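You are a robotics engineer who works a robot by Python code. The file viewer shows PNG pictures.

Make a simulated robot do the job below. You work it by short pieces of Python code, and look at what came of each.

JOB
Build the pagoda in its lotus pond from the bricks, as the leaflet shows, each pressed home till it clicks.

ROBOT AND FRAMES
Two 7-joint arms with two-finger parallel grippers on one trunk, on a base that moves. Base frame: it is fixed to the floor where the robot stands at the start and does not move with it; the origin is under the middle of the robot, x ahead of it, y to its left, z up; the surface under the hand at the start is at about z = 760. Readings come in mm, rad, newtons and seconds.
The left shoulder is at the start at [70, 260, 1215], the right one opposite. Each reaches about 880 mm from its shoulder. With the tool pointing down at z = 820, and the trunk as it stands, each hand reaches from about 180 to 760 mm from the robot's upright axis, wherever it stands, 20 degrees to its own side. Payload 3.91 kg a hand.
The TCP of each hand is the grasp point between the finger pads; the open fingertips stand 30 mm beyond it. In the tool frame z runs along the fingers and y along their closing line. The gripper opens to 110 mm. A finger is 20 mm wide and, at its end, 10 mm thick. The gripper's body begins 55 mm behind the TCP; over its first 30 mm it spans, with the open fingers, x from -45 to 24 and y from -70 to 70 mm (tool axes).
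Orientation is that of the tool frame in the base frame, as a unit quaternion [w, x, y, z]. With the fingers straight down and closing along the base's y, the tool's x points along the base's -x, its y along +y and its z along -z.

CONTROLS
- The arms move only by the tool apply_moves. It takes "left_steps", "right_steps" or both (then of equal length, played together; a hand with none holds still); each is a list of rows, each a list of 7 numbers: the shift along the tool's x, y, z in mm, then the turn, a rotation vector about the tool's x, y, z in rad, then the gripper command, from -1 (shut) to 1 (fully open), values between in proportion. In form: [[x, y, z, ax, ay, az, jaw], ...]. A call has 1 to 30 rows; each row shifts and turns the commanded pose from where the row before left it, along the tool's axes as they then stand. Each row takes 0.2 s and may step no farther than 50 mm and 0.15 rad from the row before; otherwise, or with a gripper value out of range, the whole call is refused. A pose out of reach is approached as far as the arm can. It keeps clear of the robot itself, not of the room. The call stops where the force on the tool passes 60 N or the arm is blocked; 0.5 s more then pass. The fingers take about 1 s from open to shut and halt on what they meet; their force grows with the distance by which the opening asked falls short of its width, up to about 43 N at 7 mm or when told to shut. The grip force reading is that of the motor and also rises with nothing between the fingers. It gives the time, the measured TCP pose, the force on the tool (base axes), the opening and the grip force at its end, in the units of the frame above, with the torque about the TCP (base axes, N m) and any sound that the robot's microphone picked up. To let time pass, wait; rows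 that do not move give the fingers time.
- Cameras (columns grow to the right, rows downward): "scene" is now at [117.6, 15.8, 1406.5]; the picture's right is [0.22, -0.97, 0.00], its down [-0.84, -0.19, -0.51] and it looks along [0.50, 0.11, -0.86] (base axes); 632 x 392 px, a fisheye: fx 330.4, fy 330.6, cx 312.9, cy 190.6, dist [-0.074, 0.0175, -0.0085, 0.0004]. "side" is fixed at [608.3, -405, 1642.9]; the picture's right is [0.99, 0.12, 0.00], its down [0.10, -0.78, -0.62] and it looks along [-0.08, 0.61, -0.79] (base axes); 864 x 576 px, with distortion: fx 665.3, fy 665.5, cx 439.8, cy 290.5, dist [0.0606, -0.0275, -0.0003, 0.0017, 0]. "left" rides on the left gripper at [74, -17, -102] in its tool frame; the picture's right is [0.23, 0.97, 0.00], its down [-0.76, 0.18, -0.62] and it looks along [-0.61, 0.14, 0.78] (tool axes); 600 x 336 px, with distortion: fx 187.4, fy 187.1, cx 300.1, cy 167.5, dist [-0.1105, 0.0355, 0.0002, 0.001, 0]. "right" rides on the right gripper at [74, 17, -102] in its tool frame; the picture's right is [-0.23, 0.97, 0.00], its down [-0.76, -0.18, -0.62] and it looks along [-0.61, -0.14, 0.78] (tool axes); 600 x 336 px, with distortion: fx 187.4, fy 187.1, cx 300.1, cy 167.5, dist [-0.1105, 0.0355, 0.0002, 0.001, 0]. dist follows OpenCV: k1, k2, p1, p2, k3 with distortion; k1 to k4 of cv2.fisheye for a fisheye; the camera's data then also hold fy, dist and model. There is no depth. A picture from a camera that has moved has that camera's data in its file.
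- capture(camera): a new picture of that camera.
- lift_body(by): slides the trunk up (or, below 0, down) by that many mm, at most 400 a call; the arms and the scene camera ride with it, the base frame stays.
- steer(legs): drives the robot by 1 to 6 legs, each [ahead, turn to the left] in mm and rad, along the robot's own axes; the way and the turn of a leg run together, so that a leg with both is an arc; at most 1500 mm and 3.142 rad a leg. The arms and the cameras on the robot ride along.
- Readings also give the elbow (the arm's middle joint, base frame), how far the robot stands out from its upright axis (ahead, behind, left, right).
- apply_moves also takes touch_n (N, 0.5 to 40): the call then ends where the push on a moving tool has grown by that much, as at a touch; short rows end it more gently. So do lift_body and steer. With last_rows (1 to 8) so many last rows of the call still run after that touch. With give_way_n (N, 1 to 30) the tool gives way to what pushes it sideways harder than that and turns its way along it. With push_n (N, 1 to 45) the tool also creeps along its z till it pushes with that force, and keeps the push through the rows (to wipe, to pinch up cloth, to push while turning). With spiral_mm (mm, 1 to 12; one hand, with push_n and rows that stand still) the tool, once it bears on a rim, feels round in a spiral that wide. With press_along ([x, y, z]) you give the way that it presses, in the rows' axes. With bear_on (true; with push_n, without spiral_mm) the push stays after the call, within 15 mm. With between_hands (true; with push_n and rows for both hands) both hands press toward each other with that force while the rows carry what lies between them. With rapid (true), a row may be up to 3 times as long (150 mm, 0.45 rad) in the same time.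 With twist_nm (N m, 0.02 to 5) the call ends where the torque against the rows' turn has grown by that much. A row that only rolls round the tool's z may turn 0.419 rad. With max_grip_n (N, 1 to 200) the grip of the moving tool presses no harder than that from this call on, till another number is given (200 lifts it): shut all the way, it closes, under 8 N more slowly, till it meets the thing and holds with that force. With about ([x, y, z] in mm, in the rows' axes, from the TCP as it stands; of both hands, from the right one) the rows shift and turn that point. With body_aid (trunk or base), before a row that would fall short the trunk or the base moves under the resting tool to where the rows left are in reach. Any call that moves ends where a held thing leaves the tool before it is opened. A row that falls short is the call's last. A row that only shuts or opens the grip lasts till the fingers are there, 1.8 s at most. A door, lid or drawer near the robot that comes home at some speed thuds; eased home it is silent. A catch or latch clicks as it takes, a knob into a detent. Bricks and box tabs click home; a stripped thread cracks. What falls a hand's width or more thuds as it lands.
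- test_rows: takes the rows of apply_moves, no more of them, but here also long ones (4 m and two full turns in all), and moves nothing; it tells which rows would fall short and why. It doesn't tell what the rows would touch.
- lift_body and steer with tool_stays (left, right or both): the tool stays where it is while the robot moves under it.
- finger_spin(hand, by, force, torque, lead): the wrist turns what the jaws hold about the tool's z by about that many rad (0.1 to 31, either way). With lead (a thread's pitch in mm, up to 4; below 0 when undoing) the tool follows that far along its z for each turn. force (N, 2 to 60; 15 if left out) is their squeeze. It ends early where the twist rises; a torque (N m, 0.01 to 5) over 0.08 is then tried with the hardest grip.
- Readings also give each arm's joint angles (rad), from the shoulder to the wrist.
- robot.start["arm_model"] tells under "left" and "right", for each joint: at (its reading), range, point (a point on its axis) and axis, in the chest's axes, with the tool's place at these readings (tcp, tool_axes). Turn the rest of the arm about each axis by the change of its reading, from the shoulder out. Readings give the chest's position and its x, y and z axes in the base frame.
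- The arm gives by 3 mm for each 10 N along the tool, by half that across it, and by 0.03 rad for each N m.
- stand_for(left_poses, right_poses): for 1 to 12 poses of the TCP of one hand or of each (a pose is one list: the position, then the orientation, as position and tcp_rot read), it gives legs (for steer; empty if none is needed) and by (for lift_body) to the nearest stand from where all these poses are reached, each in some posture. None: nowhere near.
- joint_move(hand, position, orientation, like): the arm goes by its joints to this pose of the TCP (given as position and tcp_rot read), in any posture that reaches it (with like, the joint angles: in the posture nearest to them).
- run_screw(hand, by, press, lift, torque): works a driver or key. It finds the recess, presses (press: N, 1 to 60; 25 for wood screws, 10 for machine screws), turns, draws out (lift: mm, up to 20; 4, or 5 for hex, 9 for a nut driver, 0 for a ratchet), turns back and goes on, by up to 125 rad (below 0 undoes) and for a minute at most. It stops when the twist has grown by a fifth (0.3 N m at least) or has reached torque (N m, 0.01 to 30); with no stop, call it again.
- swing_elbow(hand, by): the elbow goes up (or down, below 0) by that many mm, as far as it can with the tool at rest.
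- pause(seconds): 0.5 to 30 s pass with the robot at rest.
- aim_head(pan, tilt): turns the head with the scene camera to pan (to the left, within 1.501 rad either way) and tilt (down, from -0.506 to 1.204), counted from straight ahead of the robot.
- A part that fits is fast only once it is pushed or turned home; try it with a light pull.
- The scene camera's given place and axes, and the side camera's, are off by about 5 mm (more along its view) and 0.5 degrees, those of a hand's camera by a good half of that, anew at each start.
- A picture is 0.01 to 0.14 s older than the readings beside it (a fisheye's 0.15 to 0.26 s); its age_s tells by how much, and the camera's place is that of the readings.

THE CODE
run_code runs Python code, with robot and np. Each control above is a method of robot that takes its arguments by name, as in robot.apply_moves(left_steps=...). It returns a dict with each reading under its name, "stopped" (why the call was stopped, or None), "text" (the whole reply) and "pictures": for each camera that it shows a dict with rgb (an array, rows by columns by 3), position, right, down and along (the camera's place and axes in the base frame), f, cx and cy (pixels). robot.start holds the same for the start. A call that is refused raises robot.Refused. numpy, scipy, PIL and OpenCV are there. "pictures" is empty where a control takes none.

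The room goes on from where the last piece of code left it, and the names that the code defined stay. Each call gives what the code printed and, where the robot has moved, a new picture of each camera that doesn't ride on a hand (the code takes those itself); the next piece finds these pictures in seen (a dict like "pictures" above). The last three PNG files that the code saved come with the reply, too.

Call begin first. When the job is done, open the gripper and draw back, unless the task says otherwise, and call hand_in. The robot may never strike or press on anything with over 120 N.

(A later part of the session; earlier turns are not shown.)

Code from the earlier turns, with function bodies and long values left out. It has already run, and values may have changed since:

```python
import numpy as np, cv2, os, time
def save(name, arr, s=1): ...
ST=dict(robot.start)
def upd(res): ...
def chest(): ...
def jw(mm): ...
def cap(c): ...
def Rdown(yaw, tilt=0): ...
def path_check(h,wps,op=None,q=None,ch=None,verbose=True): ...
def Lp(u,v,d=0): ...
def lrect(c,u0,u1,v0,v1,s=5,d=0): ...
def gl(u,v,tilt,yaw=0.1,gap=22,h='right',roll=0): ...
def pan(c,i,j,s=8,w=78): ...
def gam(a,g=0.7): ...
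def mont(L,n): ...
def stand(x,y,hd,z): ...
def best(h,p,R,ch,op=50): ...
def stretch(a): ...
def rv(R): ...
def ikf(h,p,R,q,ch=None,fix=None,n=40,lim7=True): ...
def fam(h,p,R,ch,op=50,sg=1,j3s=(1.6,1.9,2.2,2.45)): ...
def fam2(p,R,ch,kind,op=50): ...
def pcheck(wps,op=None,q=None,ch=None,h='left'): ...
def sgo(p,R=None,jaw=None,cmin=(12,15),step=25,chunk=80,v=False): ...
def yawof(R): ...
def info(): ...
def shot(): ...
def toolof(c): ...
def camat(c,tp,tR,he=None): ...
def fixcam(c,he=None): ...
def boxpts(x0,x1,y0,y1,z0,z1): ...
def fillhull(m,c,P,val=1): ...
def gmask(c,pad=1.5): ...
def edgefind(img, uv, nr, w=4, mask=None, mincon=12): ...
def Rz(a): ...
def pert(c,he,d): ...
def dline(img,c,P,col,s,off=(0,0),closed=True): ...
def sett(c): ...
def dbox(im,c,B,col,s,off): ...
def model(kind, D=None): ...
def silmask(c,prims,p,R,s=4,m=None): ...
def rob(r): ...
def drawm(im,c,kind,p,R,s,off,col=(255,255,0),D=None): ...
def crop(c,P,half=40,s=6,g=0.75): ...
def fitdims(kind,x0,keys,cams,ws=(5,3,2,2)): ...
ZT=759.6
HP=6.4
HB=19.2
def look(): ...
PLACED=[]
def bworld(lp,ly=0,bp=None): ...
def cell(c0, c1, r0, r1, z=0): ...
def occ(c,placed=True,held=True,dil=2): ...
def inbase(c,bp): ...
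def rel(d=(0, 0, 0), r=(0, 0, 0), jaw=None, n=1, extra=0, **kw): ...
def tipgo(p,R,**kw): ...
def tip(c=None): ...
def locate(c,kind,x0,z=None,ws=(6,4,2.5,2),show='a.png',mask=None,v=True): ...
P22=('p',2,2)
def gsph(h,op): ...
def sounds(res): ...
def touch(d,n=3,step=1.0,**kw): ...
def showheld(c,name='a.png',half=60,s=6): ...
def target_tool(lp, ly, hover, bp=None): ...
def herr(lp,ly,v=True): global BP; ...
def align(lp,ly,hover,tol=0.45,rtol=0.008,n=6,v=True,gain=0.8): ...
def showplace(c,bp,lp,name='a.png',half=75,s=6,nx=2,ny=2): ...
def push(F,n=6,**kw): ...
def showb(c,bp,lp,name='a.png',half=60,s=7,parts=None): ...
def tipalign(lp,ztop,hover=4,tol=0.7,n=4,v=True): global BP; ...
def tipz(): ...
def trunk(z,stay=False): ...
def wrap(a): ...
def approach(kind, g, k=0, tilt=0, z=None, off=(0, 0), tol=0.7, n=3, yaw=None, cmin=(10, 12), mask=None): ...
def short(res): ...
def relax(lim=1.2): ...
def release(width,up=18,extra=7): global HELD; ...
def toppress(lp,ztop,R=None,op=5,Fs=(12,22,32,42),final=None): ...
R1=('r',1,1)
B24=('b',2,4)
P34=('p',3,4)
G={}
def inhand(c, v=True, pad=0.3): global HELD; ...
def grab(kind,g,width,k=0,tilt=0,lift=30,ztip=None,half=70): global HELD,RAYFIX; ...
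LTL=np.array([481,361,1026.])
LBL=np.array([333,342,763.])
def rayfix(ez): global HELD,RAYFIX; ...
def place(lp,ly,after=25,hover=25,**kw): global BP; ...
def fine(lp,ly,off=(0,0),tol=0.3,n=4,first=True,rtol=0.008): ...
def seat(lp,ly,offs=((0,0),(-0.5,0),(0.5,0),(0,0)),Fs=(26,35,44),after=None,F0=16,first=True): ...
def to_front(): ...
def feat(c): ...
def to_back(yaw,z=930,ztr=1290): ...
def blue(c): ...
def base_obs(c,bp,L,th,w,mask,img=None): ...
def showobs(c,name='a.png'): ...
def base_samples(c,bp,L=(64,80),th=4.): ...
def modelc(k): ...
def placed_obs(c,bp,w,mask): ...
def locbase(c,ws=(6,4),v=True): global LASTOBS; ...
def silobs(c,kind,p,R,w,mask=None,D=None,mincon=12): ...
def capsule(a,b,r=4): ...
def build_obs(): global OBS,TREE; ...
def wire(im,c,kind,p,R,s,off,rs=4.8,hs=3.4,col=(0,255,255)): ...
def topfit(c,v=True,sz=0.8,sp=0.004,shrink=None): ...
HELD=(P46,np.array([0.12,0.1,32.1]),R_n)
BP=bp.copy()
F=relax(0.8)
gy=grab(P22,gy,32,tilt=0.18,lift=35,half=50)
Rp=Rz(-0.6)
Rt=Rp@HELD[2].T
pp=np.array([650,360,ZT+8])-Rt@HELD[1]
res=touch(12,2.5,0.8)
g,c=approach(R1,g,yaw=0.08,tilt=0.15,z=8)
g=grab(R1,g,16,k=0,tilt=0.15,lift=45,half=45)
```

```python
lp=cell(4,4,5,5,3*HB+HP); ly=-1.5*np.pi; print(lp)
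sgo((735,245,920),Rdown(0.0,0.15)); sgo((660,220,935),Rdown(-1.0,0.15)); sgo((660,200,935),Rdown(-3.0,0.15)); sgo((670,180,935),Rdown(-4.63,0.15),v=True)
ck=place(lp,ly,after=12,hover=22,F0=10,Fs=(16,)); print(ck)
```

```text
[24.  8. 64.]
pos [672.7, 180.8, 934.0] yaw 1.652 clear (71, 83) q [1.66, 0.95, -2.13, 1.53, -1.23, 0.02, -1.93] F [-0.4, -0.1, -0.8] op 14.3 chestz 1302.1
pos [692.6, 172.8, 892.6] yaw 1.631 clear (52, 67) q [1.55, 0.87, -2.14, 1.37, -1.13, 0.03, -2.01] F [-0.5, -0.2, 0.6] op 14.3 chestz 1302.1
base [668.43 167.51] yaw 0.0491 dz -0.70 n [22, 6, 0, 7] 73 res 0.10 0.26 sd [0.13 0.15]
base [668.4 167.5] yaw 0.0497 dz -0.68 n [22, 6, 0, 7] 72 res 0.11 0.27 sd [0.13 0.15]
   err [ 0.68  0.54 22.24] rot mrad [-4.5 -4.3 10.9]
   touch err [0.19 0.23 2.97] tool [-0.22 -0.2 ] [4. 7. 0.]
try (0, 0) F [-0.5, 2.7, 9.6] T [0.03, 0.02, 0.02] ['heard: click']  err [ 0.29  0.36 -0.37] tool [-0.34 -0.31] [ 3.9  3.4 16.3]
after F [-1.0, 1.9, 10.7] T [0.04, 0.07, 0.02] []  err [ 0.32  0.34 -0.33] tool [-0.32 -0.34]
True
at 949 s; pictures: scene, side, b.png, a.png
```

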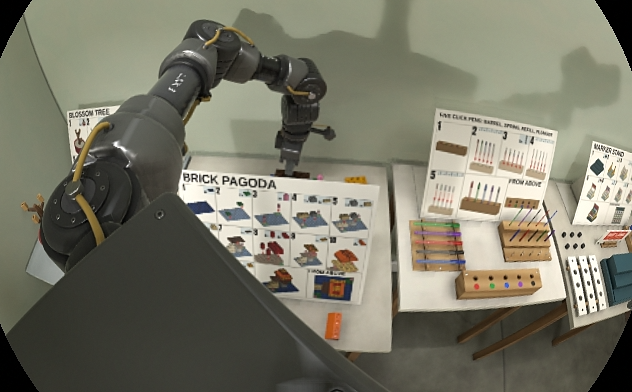

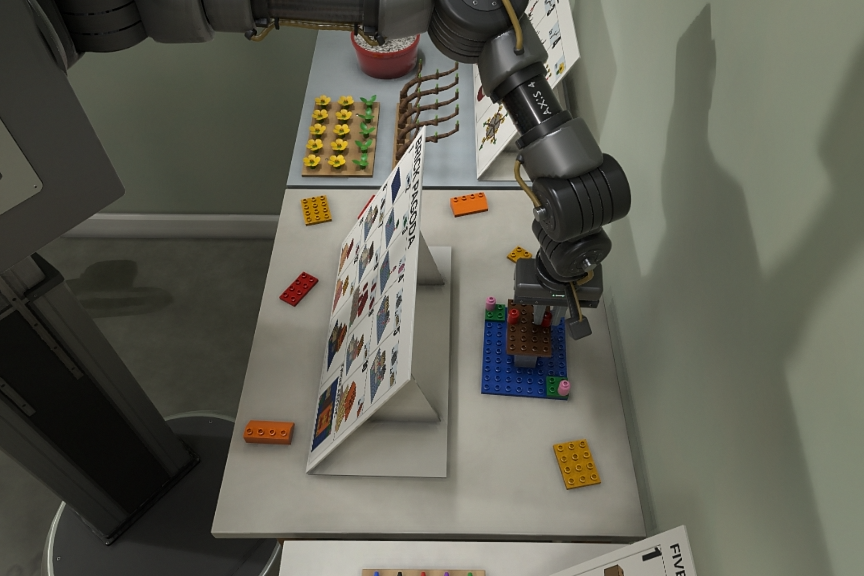

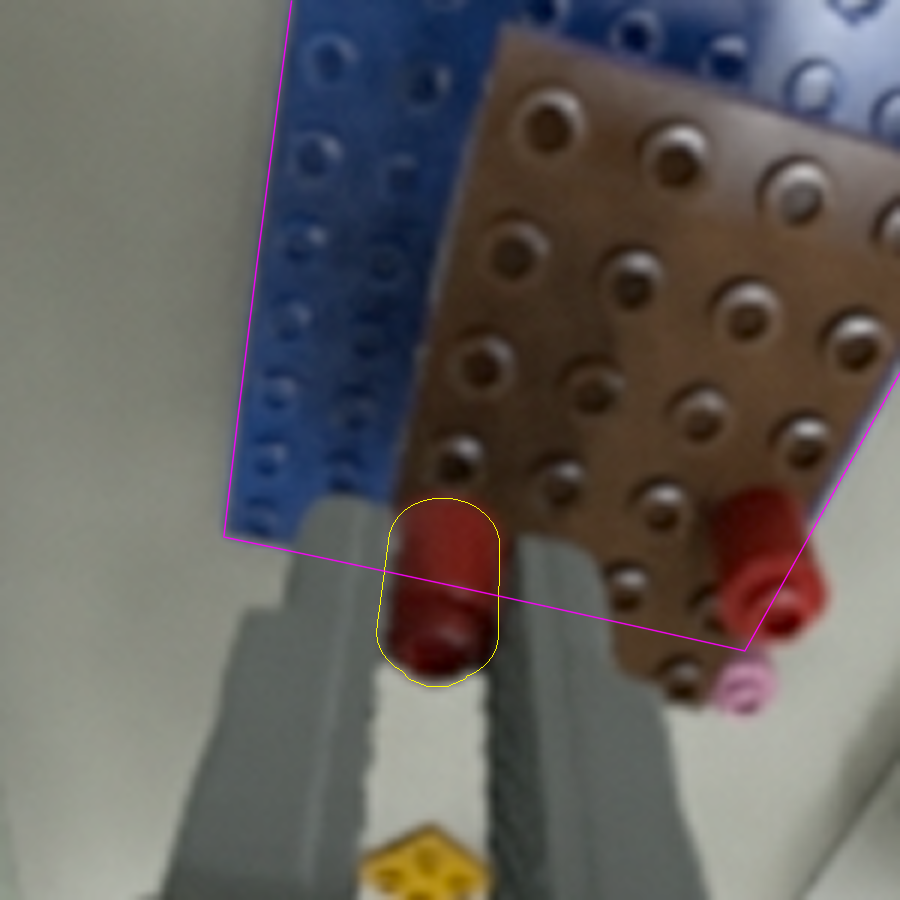

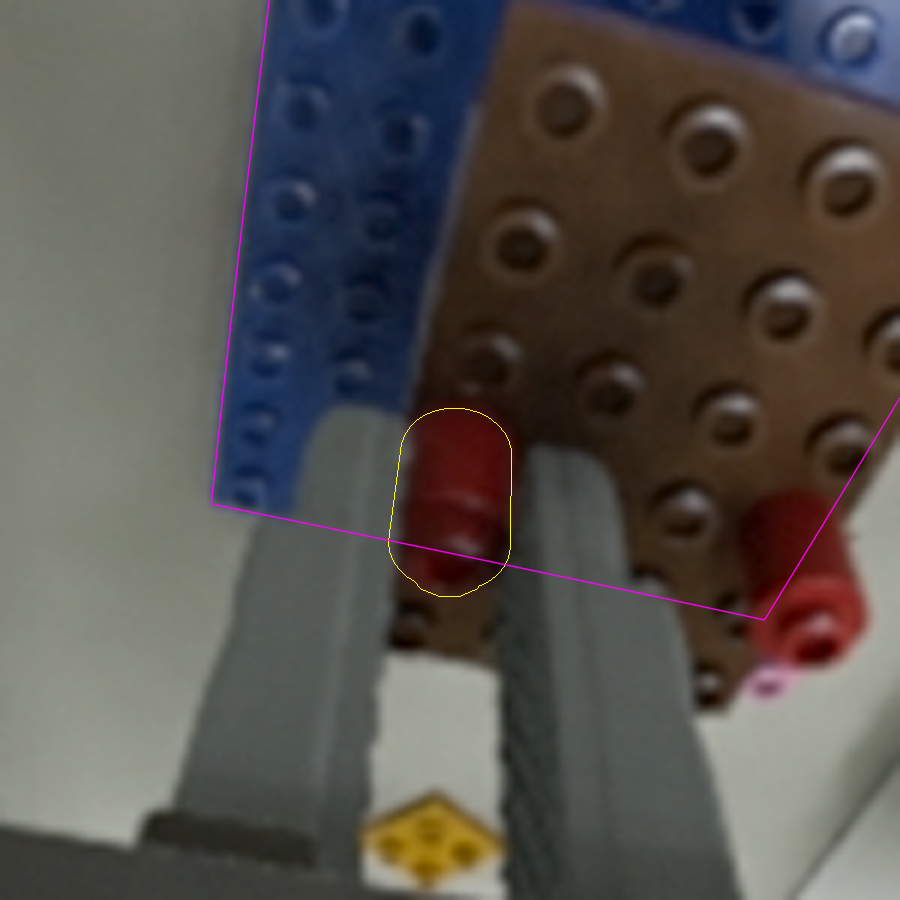

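```python
release(16,up=40); PLACED.append(('redrB',R1,lp,0))
sgo((660,250,930),Rdown(-3.8),jaw=jw(50)); sgo((600,430,910),Rdown(-3.0),v=True)
g=G['red24']
for k,op in((-1,50),(-2,80),(-3,50),(0,80)):
  for t in(0,0.15,-0.15):
    R=Rdown(g[2]+k*np.pi/2,t); p=np.r_[g[:2],ZT+7]-30*R[:,2]
    r=pcheck([((480,450,950),Rdown(-2.6)),(p+[0,10,130],R),(p,R)],op)
    print(k,t,[x[:2] for x in r],r[-1][2])
print(LBL,LTL)
```

```text
release [-0.45  0.02  0.67] F [0.7, 0.1, -0.9] T [0.01, 0.02, 0.02] [] 
up F [-0.8, -0.3, -0.5] T [0.0, 0.01, -0.04] [] 
pos [600.8, 429.8, 910.2] yaw -2.997 clear (64, 105) q [1.44, 1.6, -1.94, 1.56, -1.07, 0.02, -0.92] F [0.6, -0.1, 0.8] op 50.1 chestz 1301.7
-1 0 [([29, 82], 0.0), ([26, 86], 0.0), ([29, 42], 0.0)] [1.2, 1.64, -2.55, 1.96, -0.24, -0.36, 0.3]
-1 0.15 [([29, 82], 0.0), ([29, 90], 0.0), ([6, 62], 0.0)] [2.13, 2.28, -2.55, 1.81, -1.15, -0.32, -0.12]
-1 -0.15 [([29, 82], 0.0), ([22, 80], 0.0), ([16, 28], 0.0)] [1.17, 1.56, -2.54, 2.03, -0.29, -0.59, 0.41]
-2 0 [([29, 82], 0.0), ([14, 85], 0.0), ([10, 42], 0.0)] [1.2, 1.64, -2.55, 1.96, -0.24, -0.36, -1.27]
-2 0.15 [([29, 82], 0.0), ([12, 75], 0.0), ([0, 17], 0.0)] [1.3, 1.58, -2.54, 1.91, -0.49, -0.26, -1.15]
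-2 -0.15 [([29, 82], 0.0), ([15, 88], 0.0), ([18, 68], 0.0)] [2.05, 2.4, -2.55, 1.96, -0.92, -0.52, -1.79]
-3 0 [([29, 82], 0.0), ([-1, 85], 0.1), ([2, 42], 0.1)] [1.2, 1.64, -2.55, 1.96, -0.24, -0.36, -2.84]
-3 0.15 [([29, 82], 0.0), ([-16, 73], 0.0), ([2, 28], 0.0)] [1.18, 1.56, -2.55, 2.03, -0.3, -0.59, -2.73]
-3 -0.15 [([29, 82], 0.0), ([14, 90], 0.0), ([4, 62], 0.0)] [1.16, 1.67, -2.53, 1.87, -0.18, -0.11, -2.9]
0 0 [([29, 82], 0.0), ([30, 85], 0.1), ([10, 42], 0.0)] [2.2, 2.35, -2.55, 1.9, -1.24, -0.56, 1.52]
0 0.15 [([29, 82], 0.0), ([31, 91], 0.0), ([18, 68], 0.0)] [2.05, 2.4, -2.54, 1.96, -0.92, -0.53, 1.35]
0 -0.15 [([29, 82], 0.0), ([30, 71], 0.1), ([0, 16], 0.1)] [1.31, 1.58, -2.55, 1.91, -0.49, -0.26, 1.99]
[333. 342. 763.] [ 481.  361. 1026.]
at 962 s; pictures: scene, side
```

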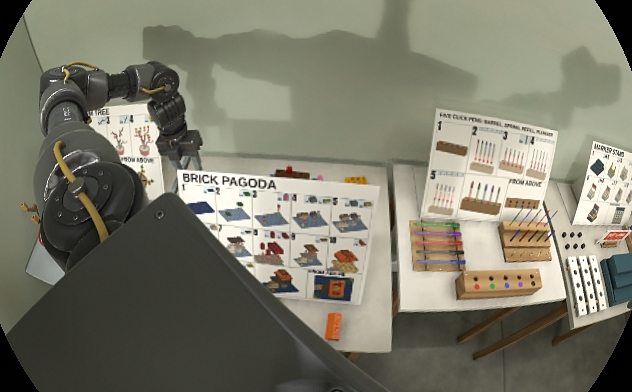

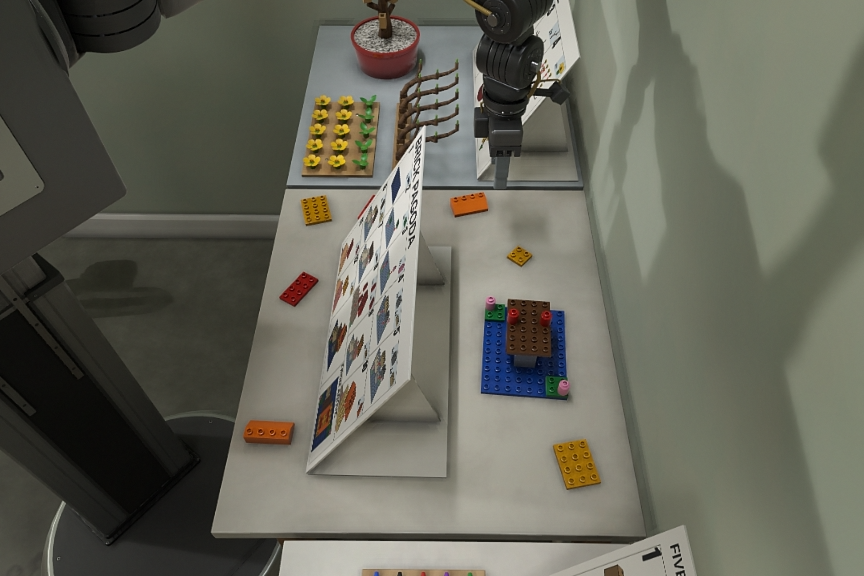

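```python
R=Rdown(g[2]-np.pi/2,0); p=np.r_[g[:2],ZT+7]-30*R[:,2]
cp,cR=chest()
for dz in(0,60,120):
    print(dz); r=fam2(p,R,(cp+[0,0,dz],cR),'out',50)
    if r is not None:
        for x in r: print('  ',x)
print(ST['left_elbow'] if 'left_elbow' in ST else [k for k in ST if 'elbow' in k])
```

```text
0
   (42, [0.18, 1.61, -1.6, 1.96, -0.16, -0.35, 0.33])
   (42, [0.5, 1.61, -1.9, 1.96, -0.18, -0.35, 0.32])
   (42, [0.82, 1.62, -2.2, 1.96, -0.2, -0.35, 0.32])
   (42, [1.09, 1.63, -2.45, 1.96, -0.23, -0.36, 0.31])
60
   (42, [0.15, 1.45, -1.6, 1.79, -0.12, -0.33, 0.32])
   (42, [0.41, 1.45, -1.9, 1.79, -0.08, -0.33, 0.34])
   (42, [0.66, 1.43, -2.2, 1.79, -0.04, -0.33, 0.37])
   (42, [0.86, 1.4, -2.45, 1.79, 0.01, -0.33, 0.4])
120
   (42, [0.12, 1.3, -1.6, 1.58, -0.1, -0.28, 0.31])
   (42, [0.34, 1.29, -1.9, 1.58, -0.02, -0.28, 0.37])
   (42, [0.55, 1.26, -2.2, 1.58, 0.06, -0.28, 0.44])
   (42, [0.7, 1.21, -2.45, 1.58, 0.14, -0.28, 0.51])
[406.2, 500.1, 1287.4]
at 962 s; pictures: none, as the robot has not moved
```

```python
upd(robot.swing_elbow(hand='left',by=-50)); info(); print(ST['left_elbow'])
sgo((590,435,950),Rdown(-2.8),v=True)
sgo((480,450,950),Rdown(-2.5),v=True)
sgo((390,435,915),Rdown(g[2]-np.pi/2),v=True)
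c=look(); g=locate(c,B24,G['red24'],show='a.png',ws=(8,6,4,2.5,2)); save('b.png',gam(c['rgb']),2)
```

```text
pos [600.9, 429.6, 910.5] yaw -2.999 clear (65, 104) q [1.45, 1.6, -1.92, 1.56, -1.09, 0.01, -0.92] F [-0.6, -1.2, 0.5] op 50.1 chestz 1297.4
[403.7, 501.1, 1284.8]
pos [588.8, 435.1, 950.7] yaw -2.798 clear (65, 120) q [1.51, 1.68, -1.82, 1.64, -1.26, -0.02, -0.72] F [0.2, 0.2, -0.7] op 50.1 chestz 1297.4
pos [479.3, 449.1, 950.7] yaw -2.497 clear (32, 91) q [1.41, 1.95, -1.79, 2.0, -1.2, -0.1, -0.36] F [-0.2, -0.6, 0.4] op 50.1 chestz 1291.3
pos [389.2, 435.6, 914.9] yaw -1.842 clear (45, 89) q [1.43, 2.08, -2.06, 2.2, -1.02, -0.29, 0.29] F [-0.5, 1.4, -0.1] op 50.1 chestz 1296.2
part [382.534, 425.477, -0.264] n 89 res 0.19
at 968 s; pictures: scene, side, a.png, b.png
```

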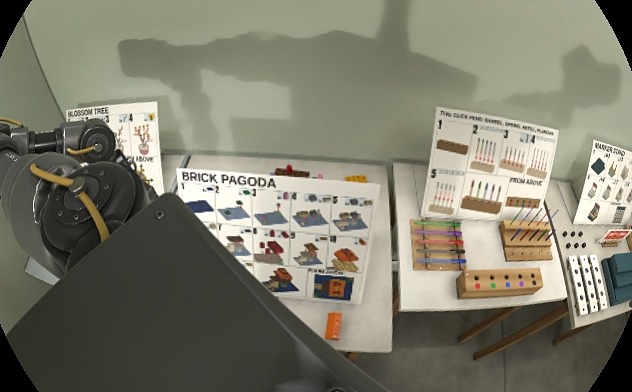

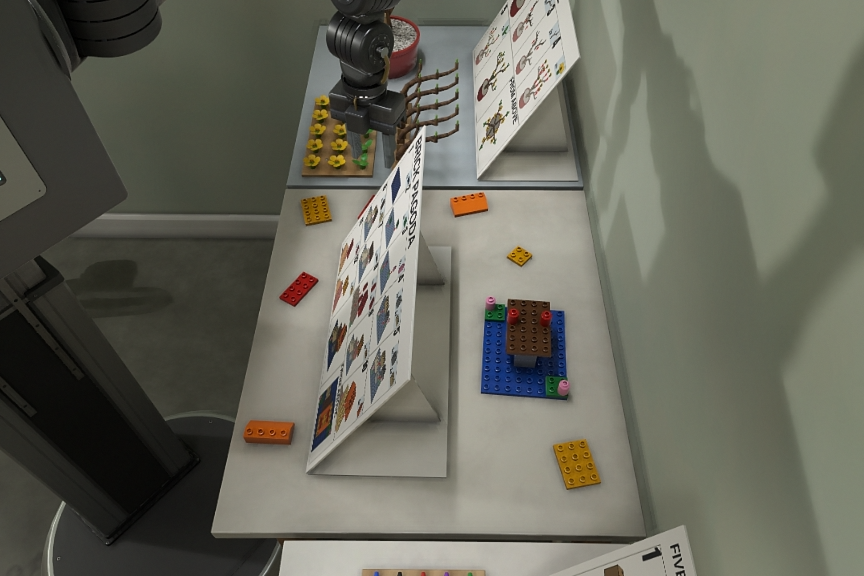

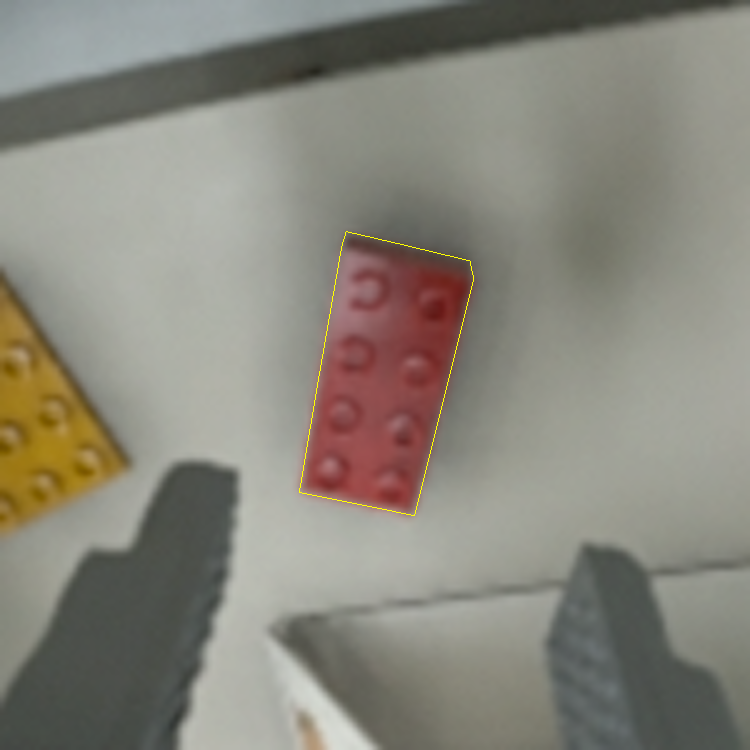

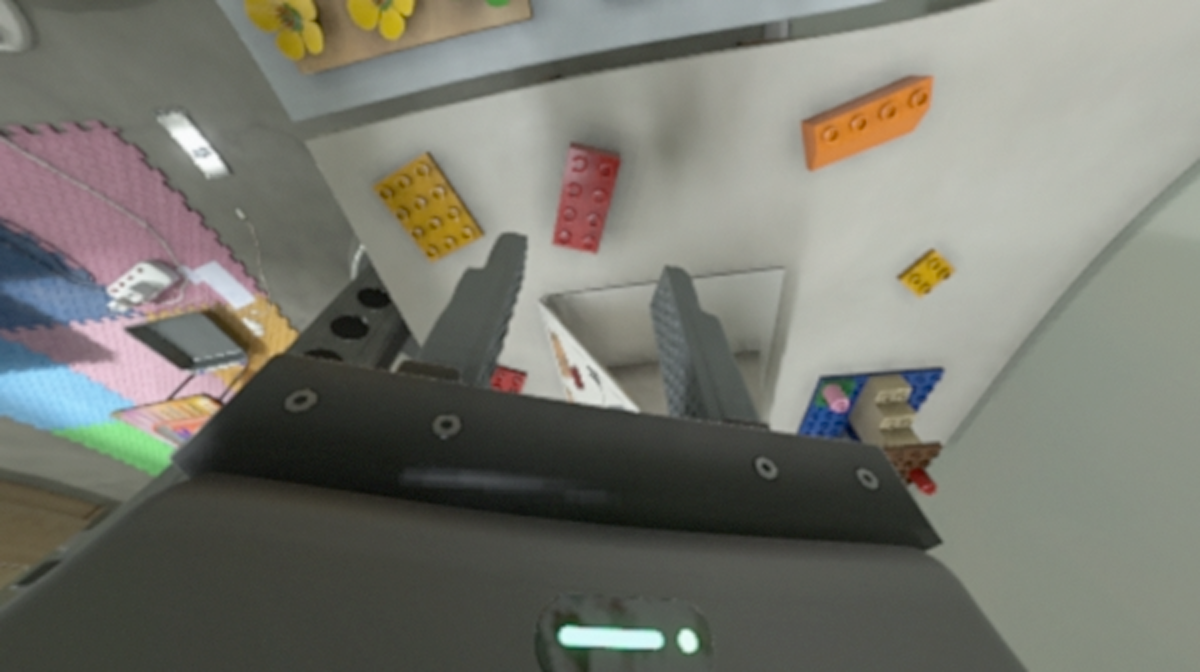

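```python
try:
    G['yelB']=locate(c,P34,(273,419,0.25),show='b.png',ws=(12,8,6,4,2.5,2))
except Exception as ex_: print(ex_)
g,c=approach(B24,g,k=-1,z=34); info()
g,c=approach(B24,g,k=-1,z=7.5); info()
g=grab(B24,g,32,k=-1,lift=45,half=70); print(HELD); info()
```

```text
part [275.438, 421.636, 0.399] n 83 res 0.19
approach: part [383.022, 425.848, -0.271] tip [383.2 425.9 793.6]
pos [383.0, 425.7, 823.4] yaw -1.835 clear (33, 51) q [1.56, 1.89, -2.56, 2.04, -0.62, -0.38, 0.22] F [-0.1, -0.6, 0.0] op 50.1 chestz 1298.1
approach: part [382.284, 425.648, -0.274] tip [382.8 425.7 766.7]
pos [382.3, 426.0, 796.6] yaw -1.852 clear (29, 43) q [1.23, 1.66, -2.56, 1.96, -0.26, -0.36, 0.28] F [-0.2, -0.3, 0.0] op 50.1 chestz 1301.0
opening 30.3 grip 42.4 F [0.2, 0.0, 0.0]
part [381.834, 425.45, -0.288] n 47 res 0.21
in hand [-0.04 -0.27 37.89] rot dev [ 0.7 -0.6  7.2]
lifted: opening 30.3 F [0.3, 0.5, 0.2] None
in hand refit [-0.16 -0.08 -0.  ] n 51 near 10 0.07 far 16 1.26
(('b', 2, 4), array([-0.16,  0.15, 37.89]), array([[-0.,  1.,  0.],
       [ 1.,  0.,  0.],
       [-0.,  0., -1.]]))
pos [381.4, 424.0, 843.3] yaw -1.852 clear (32, 59) q [1.07, 1.8, -2.24, 2.08, -0.44, -0.36, 0.28] F [0.3, 0.5, 0.2] op 30.3 chestz 1301.7
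at 977 s; pictures: scene, side, b.png, a.png
```

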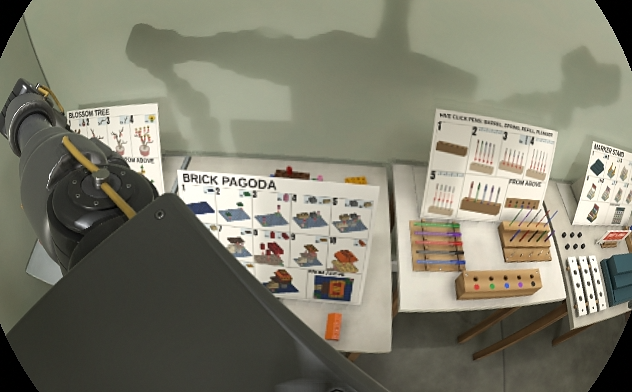

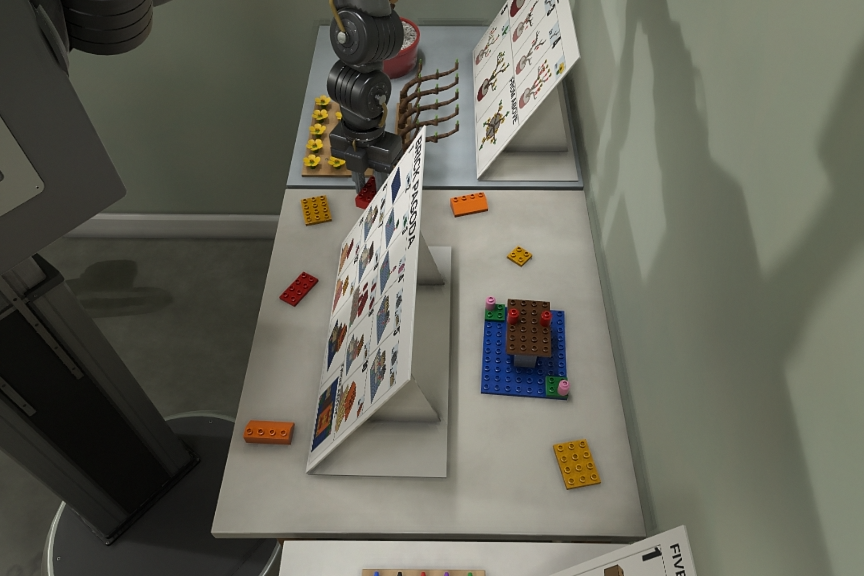

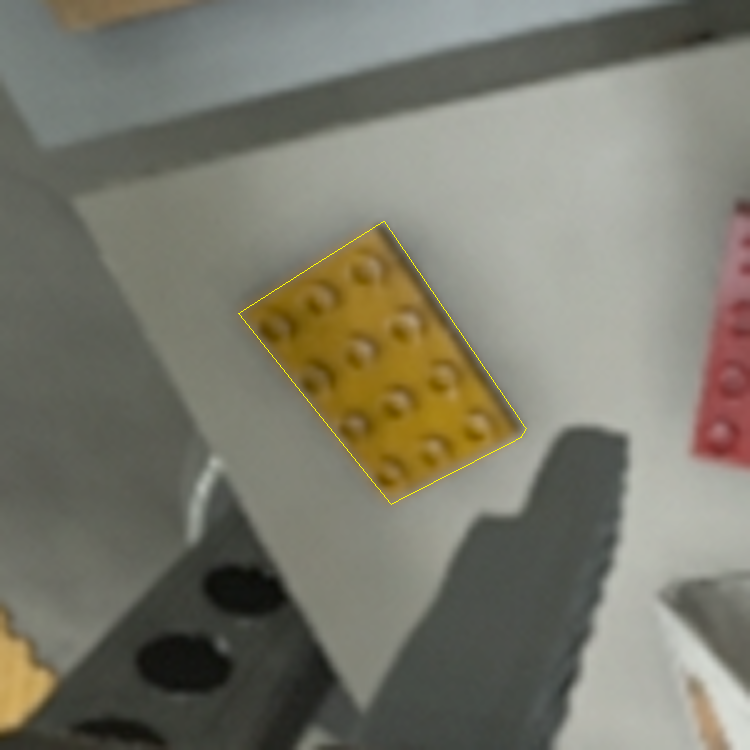

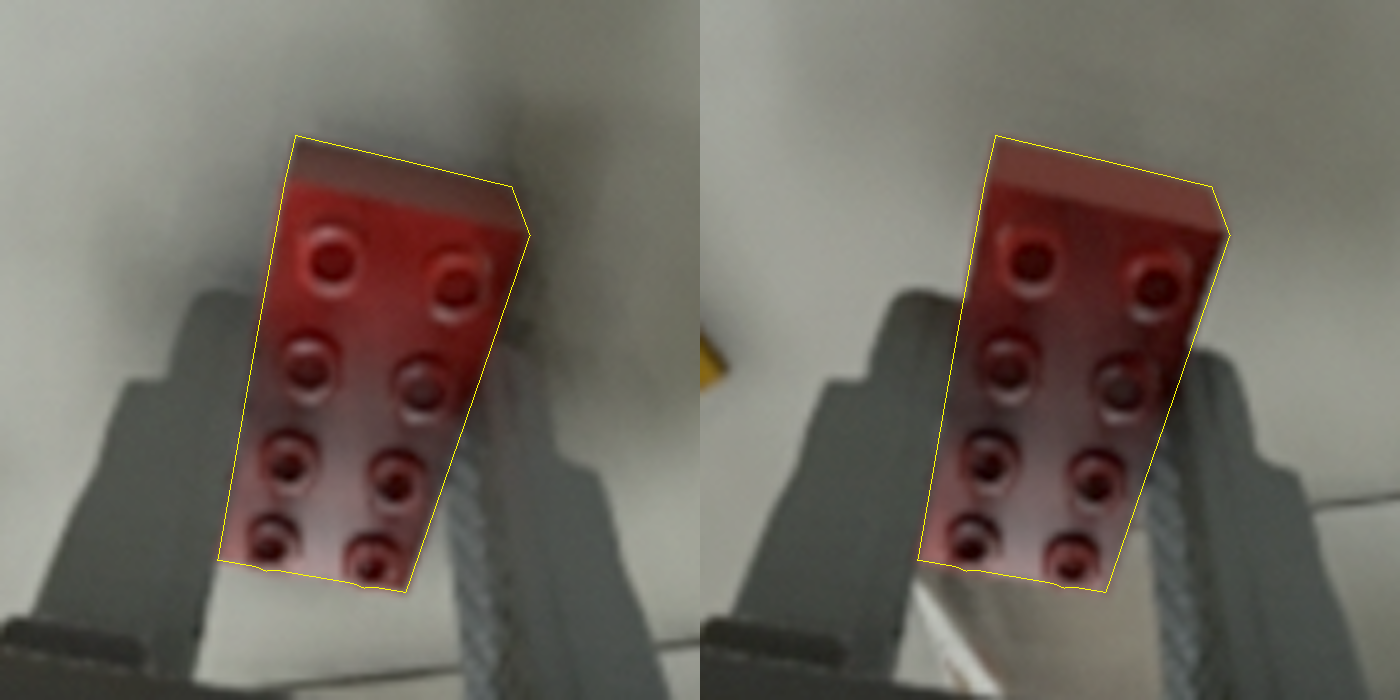

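```python
HELD=(B24,np.array([-0.1,0.15,37.89]),HELD[2])
sgo((388,435,930),Rdown(-1.85)); sgo((480,452,955),Rdown(-2.4),v=True); sgo((600,430,945),Rdown(-2.2),v=True)
sgo((665,250,945),Rdown(-1.2),v=True); sgo((672,140,935),Rdown(0.05),v=True)
lp=cell(6,7,2,5,3*HB+HP); ly=np.pi/2; print(lp,yawof(target_tool(lp,ly,20)[1]))
c,bp=locbase(look(),ws=(7,5,3,2)); showobs(c); print(bp-BP)
```

```text
pos [482.3, 452.3, 955.2] yaw -2.405 clear (38, 95) q [0.98, 1.92, -1.59, 2.0, -0.96, -0.06, -0.23] F [0.0, -0.4, -0.2] op 30.3 chestz 1301.2
pos [599.4, 430.0, 947.3] yaw -2.205 clear (61, 122) q [0.99, 1.64, -1.39, 1.62, -1.17, 0.02, -0.11] F [0.2, 0.6, 0.3] op 30.3 chestz 1301.2
pos [665.6, 251.5, 944.9] yaw -1.197 clear (72, 74) q [1.2, 1.24, -1.38, 1.55, -1.41, -0.11, 1.21] F [0.2, 0.3, -0.8] op 30.3 chestz 1301.5
pos [672.1, 140.2, 933.4] yaw 0.050 clear (55, 82) q [1.4, 1.0, -1.66, 1.53, -1.34, -0.08, 2.69] F [0.3, -0.9, 0.0] op 30.3 chestz 1298.1
[  0. -32.  64.] 0.046661495782401356
base [670.12 166.38] yaw 0.0462 dz -0.04 n [0, 62, 0, 17] 130 res 0.09 0.29 sd [0.17 0.17]
[ 1.06 -0.62  0.   -0.  ]
at 990 s; pictures: scene, side, a.png
```

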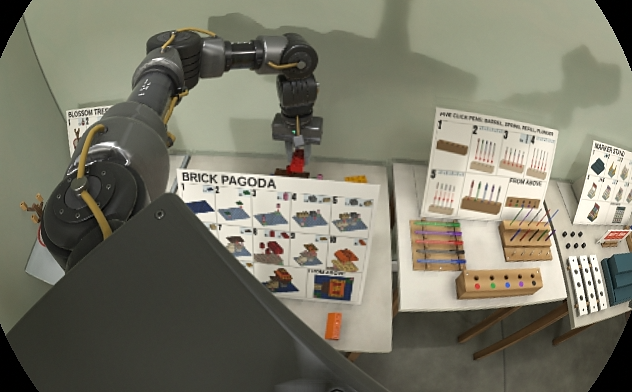

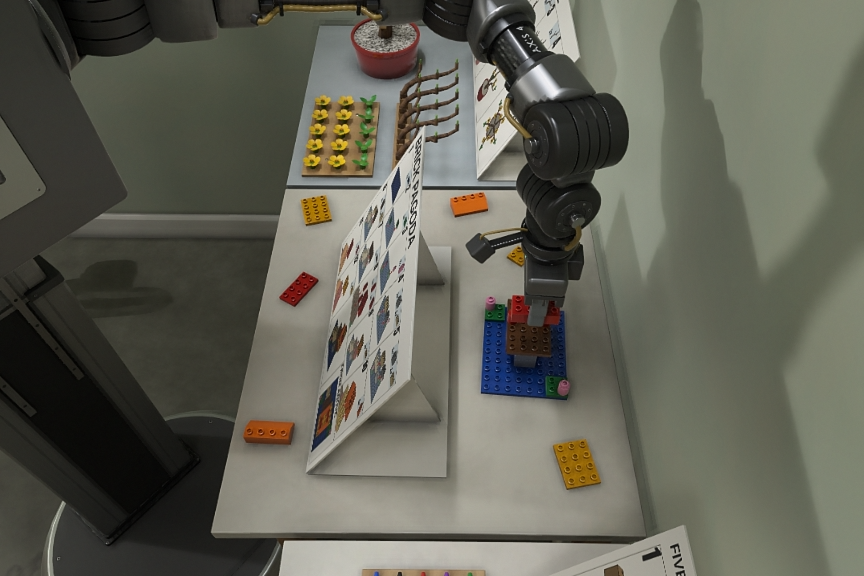

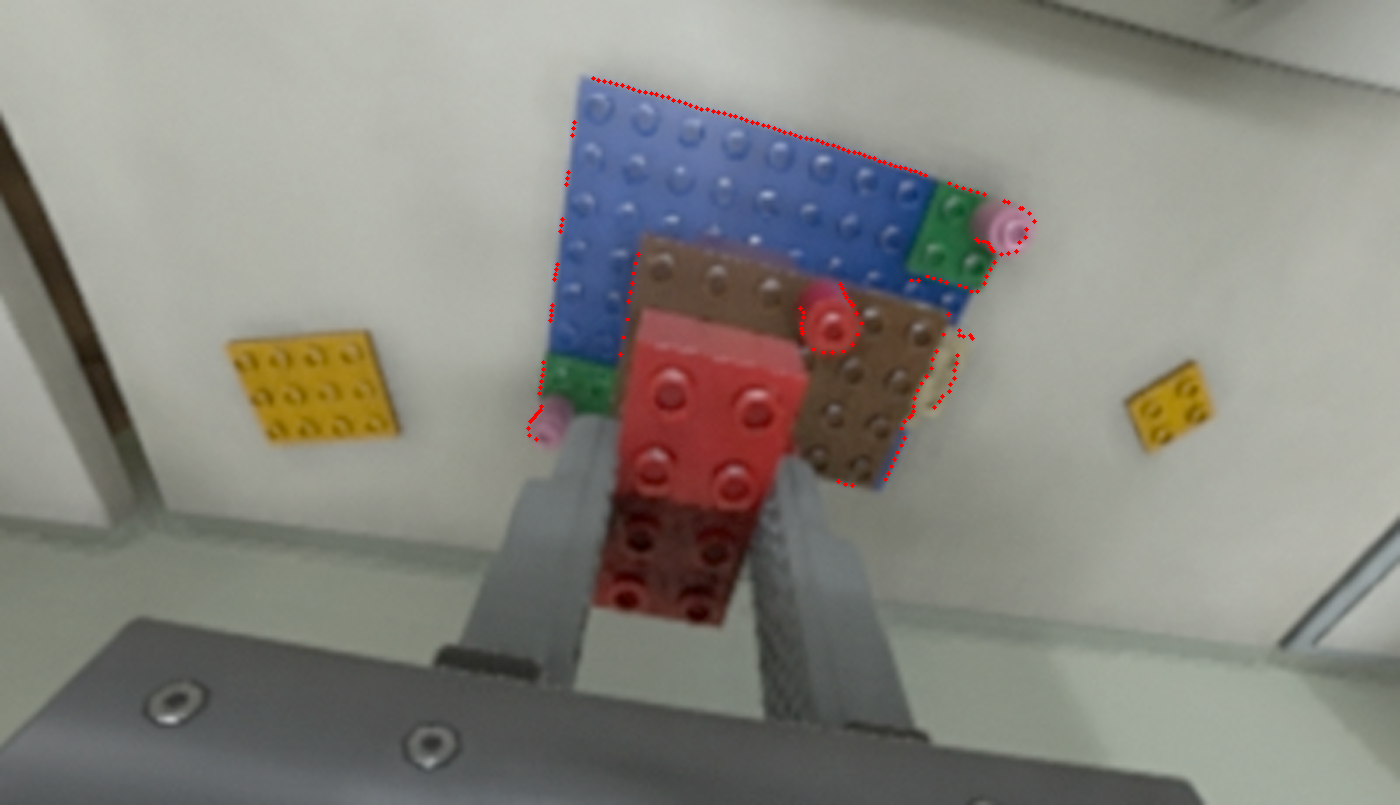

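```python
BP=bp.copy(); ck=place(lp,ly,after=None,hover=26); print(ck)
```

```text
pos [672.0, 133.5, 893.6] yaw 0.048 clear (55, 81) q [1.32, 0.96, -1.67, 1.47, -1.26, -0.11, 2.66] F [0.1, 0.3, 0.1] op 30.3 chestz 1298.1
base [669.71 166.05] yaw 0.0443 dz -0.06 n [0, 62, 0, 16] 92 res 0.10 0.29 sd [0.13 0.15]
base [669.71 166.06] yaw 0.0444 dz -0.04 n [0, 62, 0, 16] 92 res 0.09 0.25 sd [0.13 0.15]
   err [ 0.99 -0.36 26.09] rot mrad [ 0.1 -1.1  2.4]
   touch err [ 0.41 -0.24  2.96] tool [-0.4  -0.26] [-4.1 -0.1 -3.5]
try (0, 0) F [-0.4, 2.1, 16.4] T [0.09, 0.09, -0.08] []  err [ 0.36 -0.38  2.53] tool [-0.34 -0.39] [-2.5 -3.4 -2.7]
26 F [-0.3, 4.0, 26.3] T [0.22, 0.14, -0.09] []  err [ 0.26 -0.31 -0.23] tool [-0.24 -0.32] [-1.  -6.5 -2.7]
35 F [0.4, 2.4, 32.4] T [0.26, 0.13, -0.02] ['heard: click']  err [ 0.46 -0.48 -0.72] tool [-0.44 -0.5 ] [ 1.3 -5.5 -1. ]
True
at 1001 s; pictures: scene, side, b.png, a.png
```

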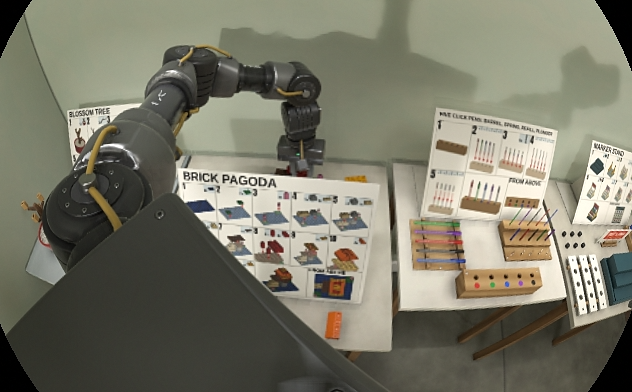

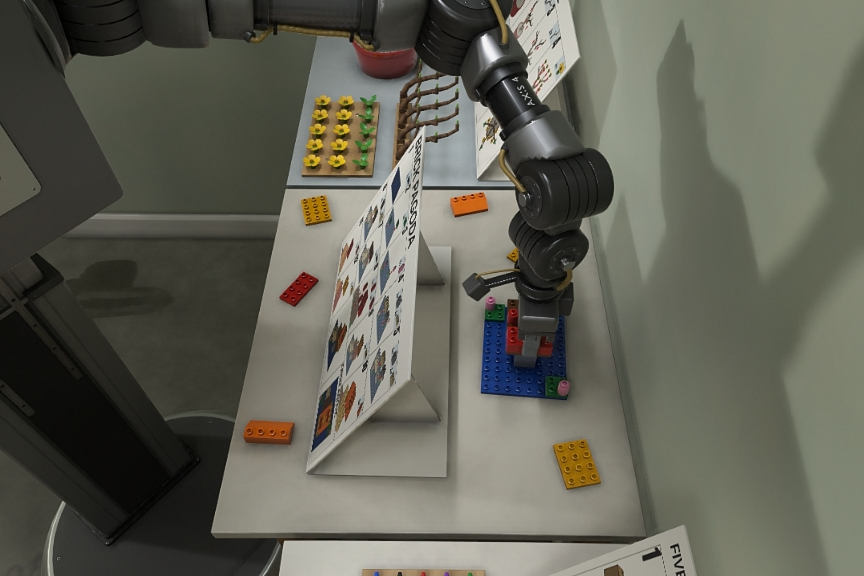

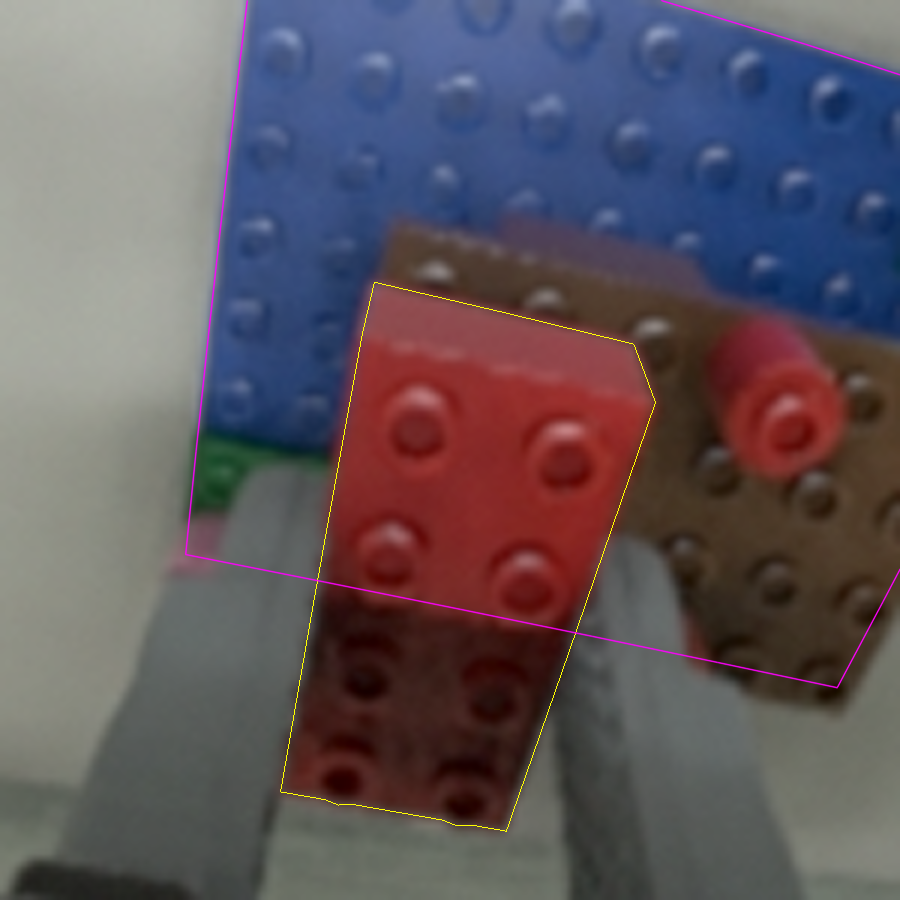

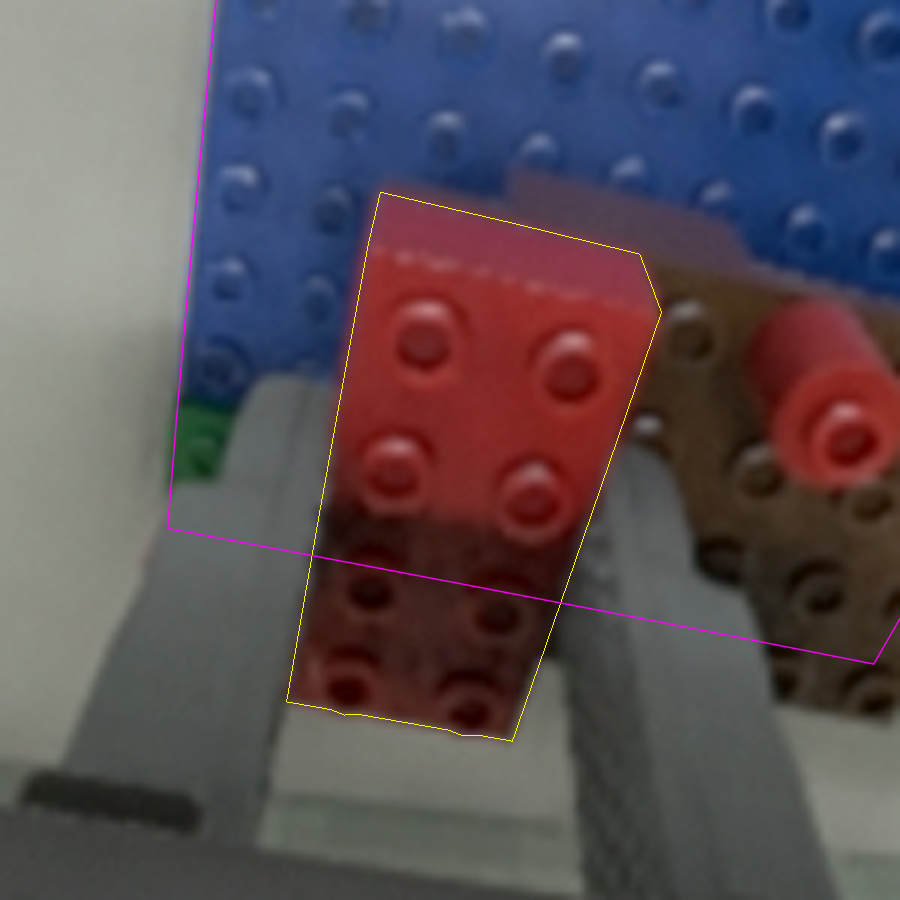

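```python
release(32,up=40); PLACED.append(('red24',B24,lp,ly))
c,bp=locbase(look()); BP=bp.copy()
g=locate(c,P34,(750.2,-10.0,0.323),show='a.png')
for k,t in((0,0),(0,0.1),(0,0.15),(-2,-0.15),(-2,-0.2),(-2,-0.25)):
    R=Rdown(g[2]+k*np.pi/2,t); p=np.r_[g[:2],ZT+2]-30*R[:,2]
    r=pcheck(([((680,60,950),Rdown(-1.5))] if k else [])+[(p+[-10,0,130],R),(p,R)],80)
    print(k,t,[x[:2] for x in r],r[-2][2],r[-1][2])
```

```text
release [-0.06 -0.48  0.86] F [-0.1, 0.4, -0.4] T [-0.01, -0.01, 0.01] [] 
up F [-0.5, -0.7, -0.8] T [0.01, -0.04, 0.03] [] 
base [667.97 165.86] yaw 0.0439 dz -0.65 n [0, 62, 0, 16] 145 res 0.10 0.25 sd [0.14 0.12]
part [748.77, -9.228, 0.323] n 79 res 0.30
0 0 [([52, 39], 0.0), ([42, 37], 0.1)] [1.42, 0.5, -1.69, 0.82, -1.34, 0.03, 2.77] [1.21, 0.19, -2.41, 0.26, -0.82, 0.68, 2.95]
0 0.1 [([56, 58], 0.0), ([52, 53], 0.1)] [1.41, 0.55, -1.67, 0.99, -1.32, -0.11, 2.88] [1.19, 0.28, -1.83, 0.37, -1.04, 0.1, 2.62]
0 0.15 [([55, 68], 0.0), ([57, 59], 0.1)] [1.41, 0.56, -1.67, 1.05, -1.31, -0.18, 2.93] [1.2, 0.35, -1.77, 0.55, -1.03, -0.05, 2.69]
-2 -0.15 [([51, 83], 0.1), ([18, 79], 0.0), ([8, 69], 0.0)] [1.58, 0.52, -2.12, 1.15, -1.07, 0.07, -0.02] [1.29, 0.34, -2.19, 0.69, -0.86, 0.18, -0.14]
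-2 -0.2 [([51, 83], 0.1), ([25, 88], 0.0), ([15, 80], 0.0)] [1.58, 0.52, -2.12, 1.2, -1.07, -0.0, 0.02] [1.3, 0.36, -2.18, 0.76, -0.85, 0.09, -0.11]
-2 -0.25 [([51, 83], 0.1), ([33, 89], 0.0), ([23, 78], 0.0)] [1.59, 0.52, -2.12, 1.24, -1.07, -0.07, 0.06] [1.31, 0.37, -2.18, 0.83, -0.85, 0.0, -0.07]
at 1009 s; pictures: scene, side, a.png
```

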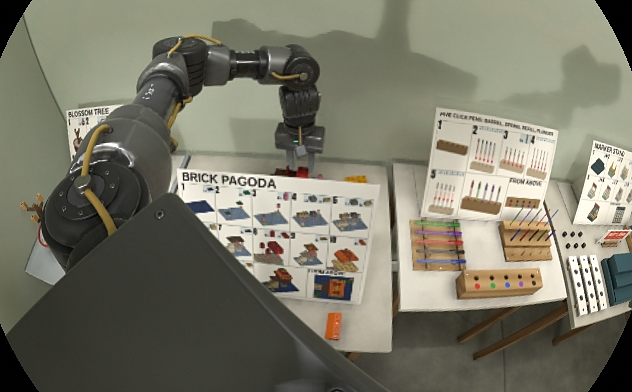

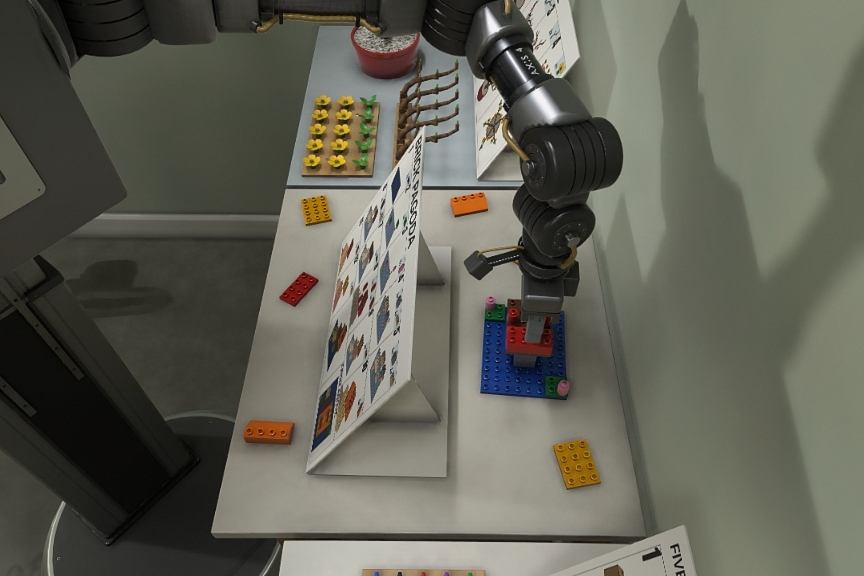

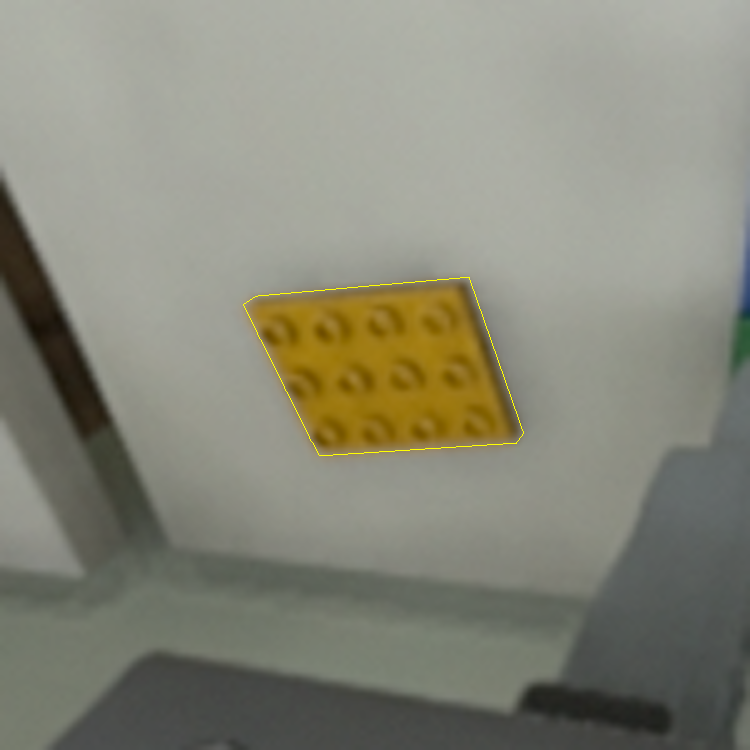

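```python
cp,cR=chest()
for dz in(-30,-50,-70):
  for k,t in((0,0),(0,0.06),(0,0.1)):
    R=Rdown(g[2]+k*np.pi/2,t); p=np.r_[g[:2],ZT+2]-30*R[:,2]
    r=pcheck([(p+[-10,0,70],R),(p,R)],80,ch=(cp+[0,0,dz],cR))
    print(dz,k,t,[x[:2] for x in r],r[-2][2],r[-1][2])
```

```text
-30 0 0 [([52, 40], 0.0), ([42, 36], 0.1)] [1.37, 0.47, -1.71, 0.74, -1.28, 0.04, 2.73] [1.26, 0.23, -2.11, 0.27, -1.06, 0.46, 2.69]
-30 0 0.06 [([58, 51], 0.0), ([48, 47], 0.1)] [1.36, 0.51, -1.69, 0.86, -1.27, -0.05, 2.8] [1.25, 0.34, -1.79, 0.47, -1.12, 0.09, 2.63]
-30 0 0.1 [([62, 58], 0.0), ([52, 51], 0.1)] [1.36, 0.52, -1.68, 0.92, -1.26, -0.11, 2.85] [1.25, 0.39, -1.75, 0.6, -1.11, -0.01, 2.69]
-50 0 0 [([52, 39], 0.0), ([42, 36], 0.0)] [1.4, 0.49, -1.69, 0.8, -1.32, 0.03, 2.76] [1.29, 0.29, -1.86, 0.35, -1.17, 0.25, 2.58]
-50 0 0.06 [([58, 51], 0.0), ([48, 46], 0.1)] [1.39, 0.52, -1.68, 0.91, -1.3, -0.06, 2.83] [1.29, 0.39, -1.76, 0.59, -1.16, 0.04, 2.68]
-50 0 0.1 [([62, 58], 0.0), ([52, 48], 0.0)] [1.39, 0.54, -1.67, 0.97, -1.3, -0.11, 2.87] [1.28, 0.43, -1.74, 0.69, -1.15, -0.04, 2.73]
-70 0 0 [([52, 39], 0.0), ([42, 35], 0.1)] [1.43, 0.51, -1.68, 0.84, -1.35, 0.03, 2.78] [1.32, 0.37, -1.79, 0.5, -1.22, 0.15, 2.62]
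-70 0 0.06 [([58, 51], 0.0), ([48, 42], 0.0)] [1.43, 0.54, -1.67, 0.94, -1.34, -0.06, 2.85] [1.32, 0.43, -1.74, 0.68, -1.2, 0.01, 2.71]
-70 0 0.1 [([62, 58], 0.0), ([52, 44], 0.0)] [1.43, 0.55, -1.67, 1.0, -1.33, -0.11, 2.89] [1.32, 0.46, -1.72, 0.76, -1.19, -0.06, 2.76]
at 1009 s; pictures: none, as the robot has not moved
```

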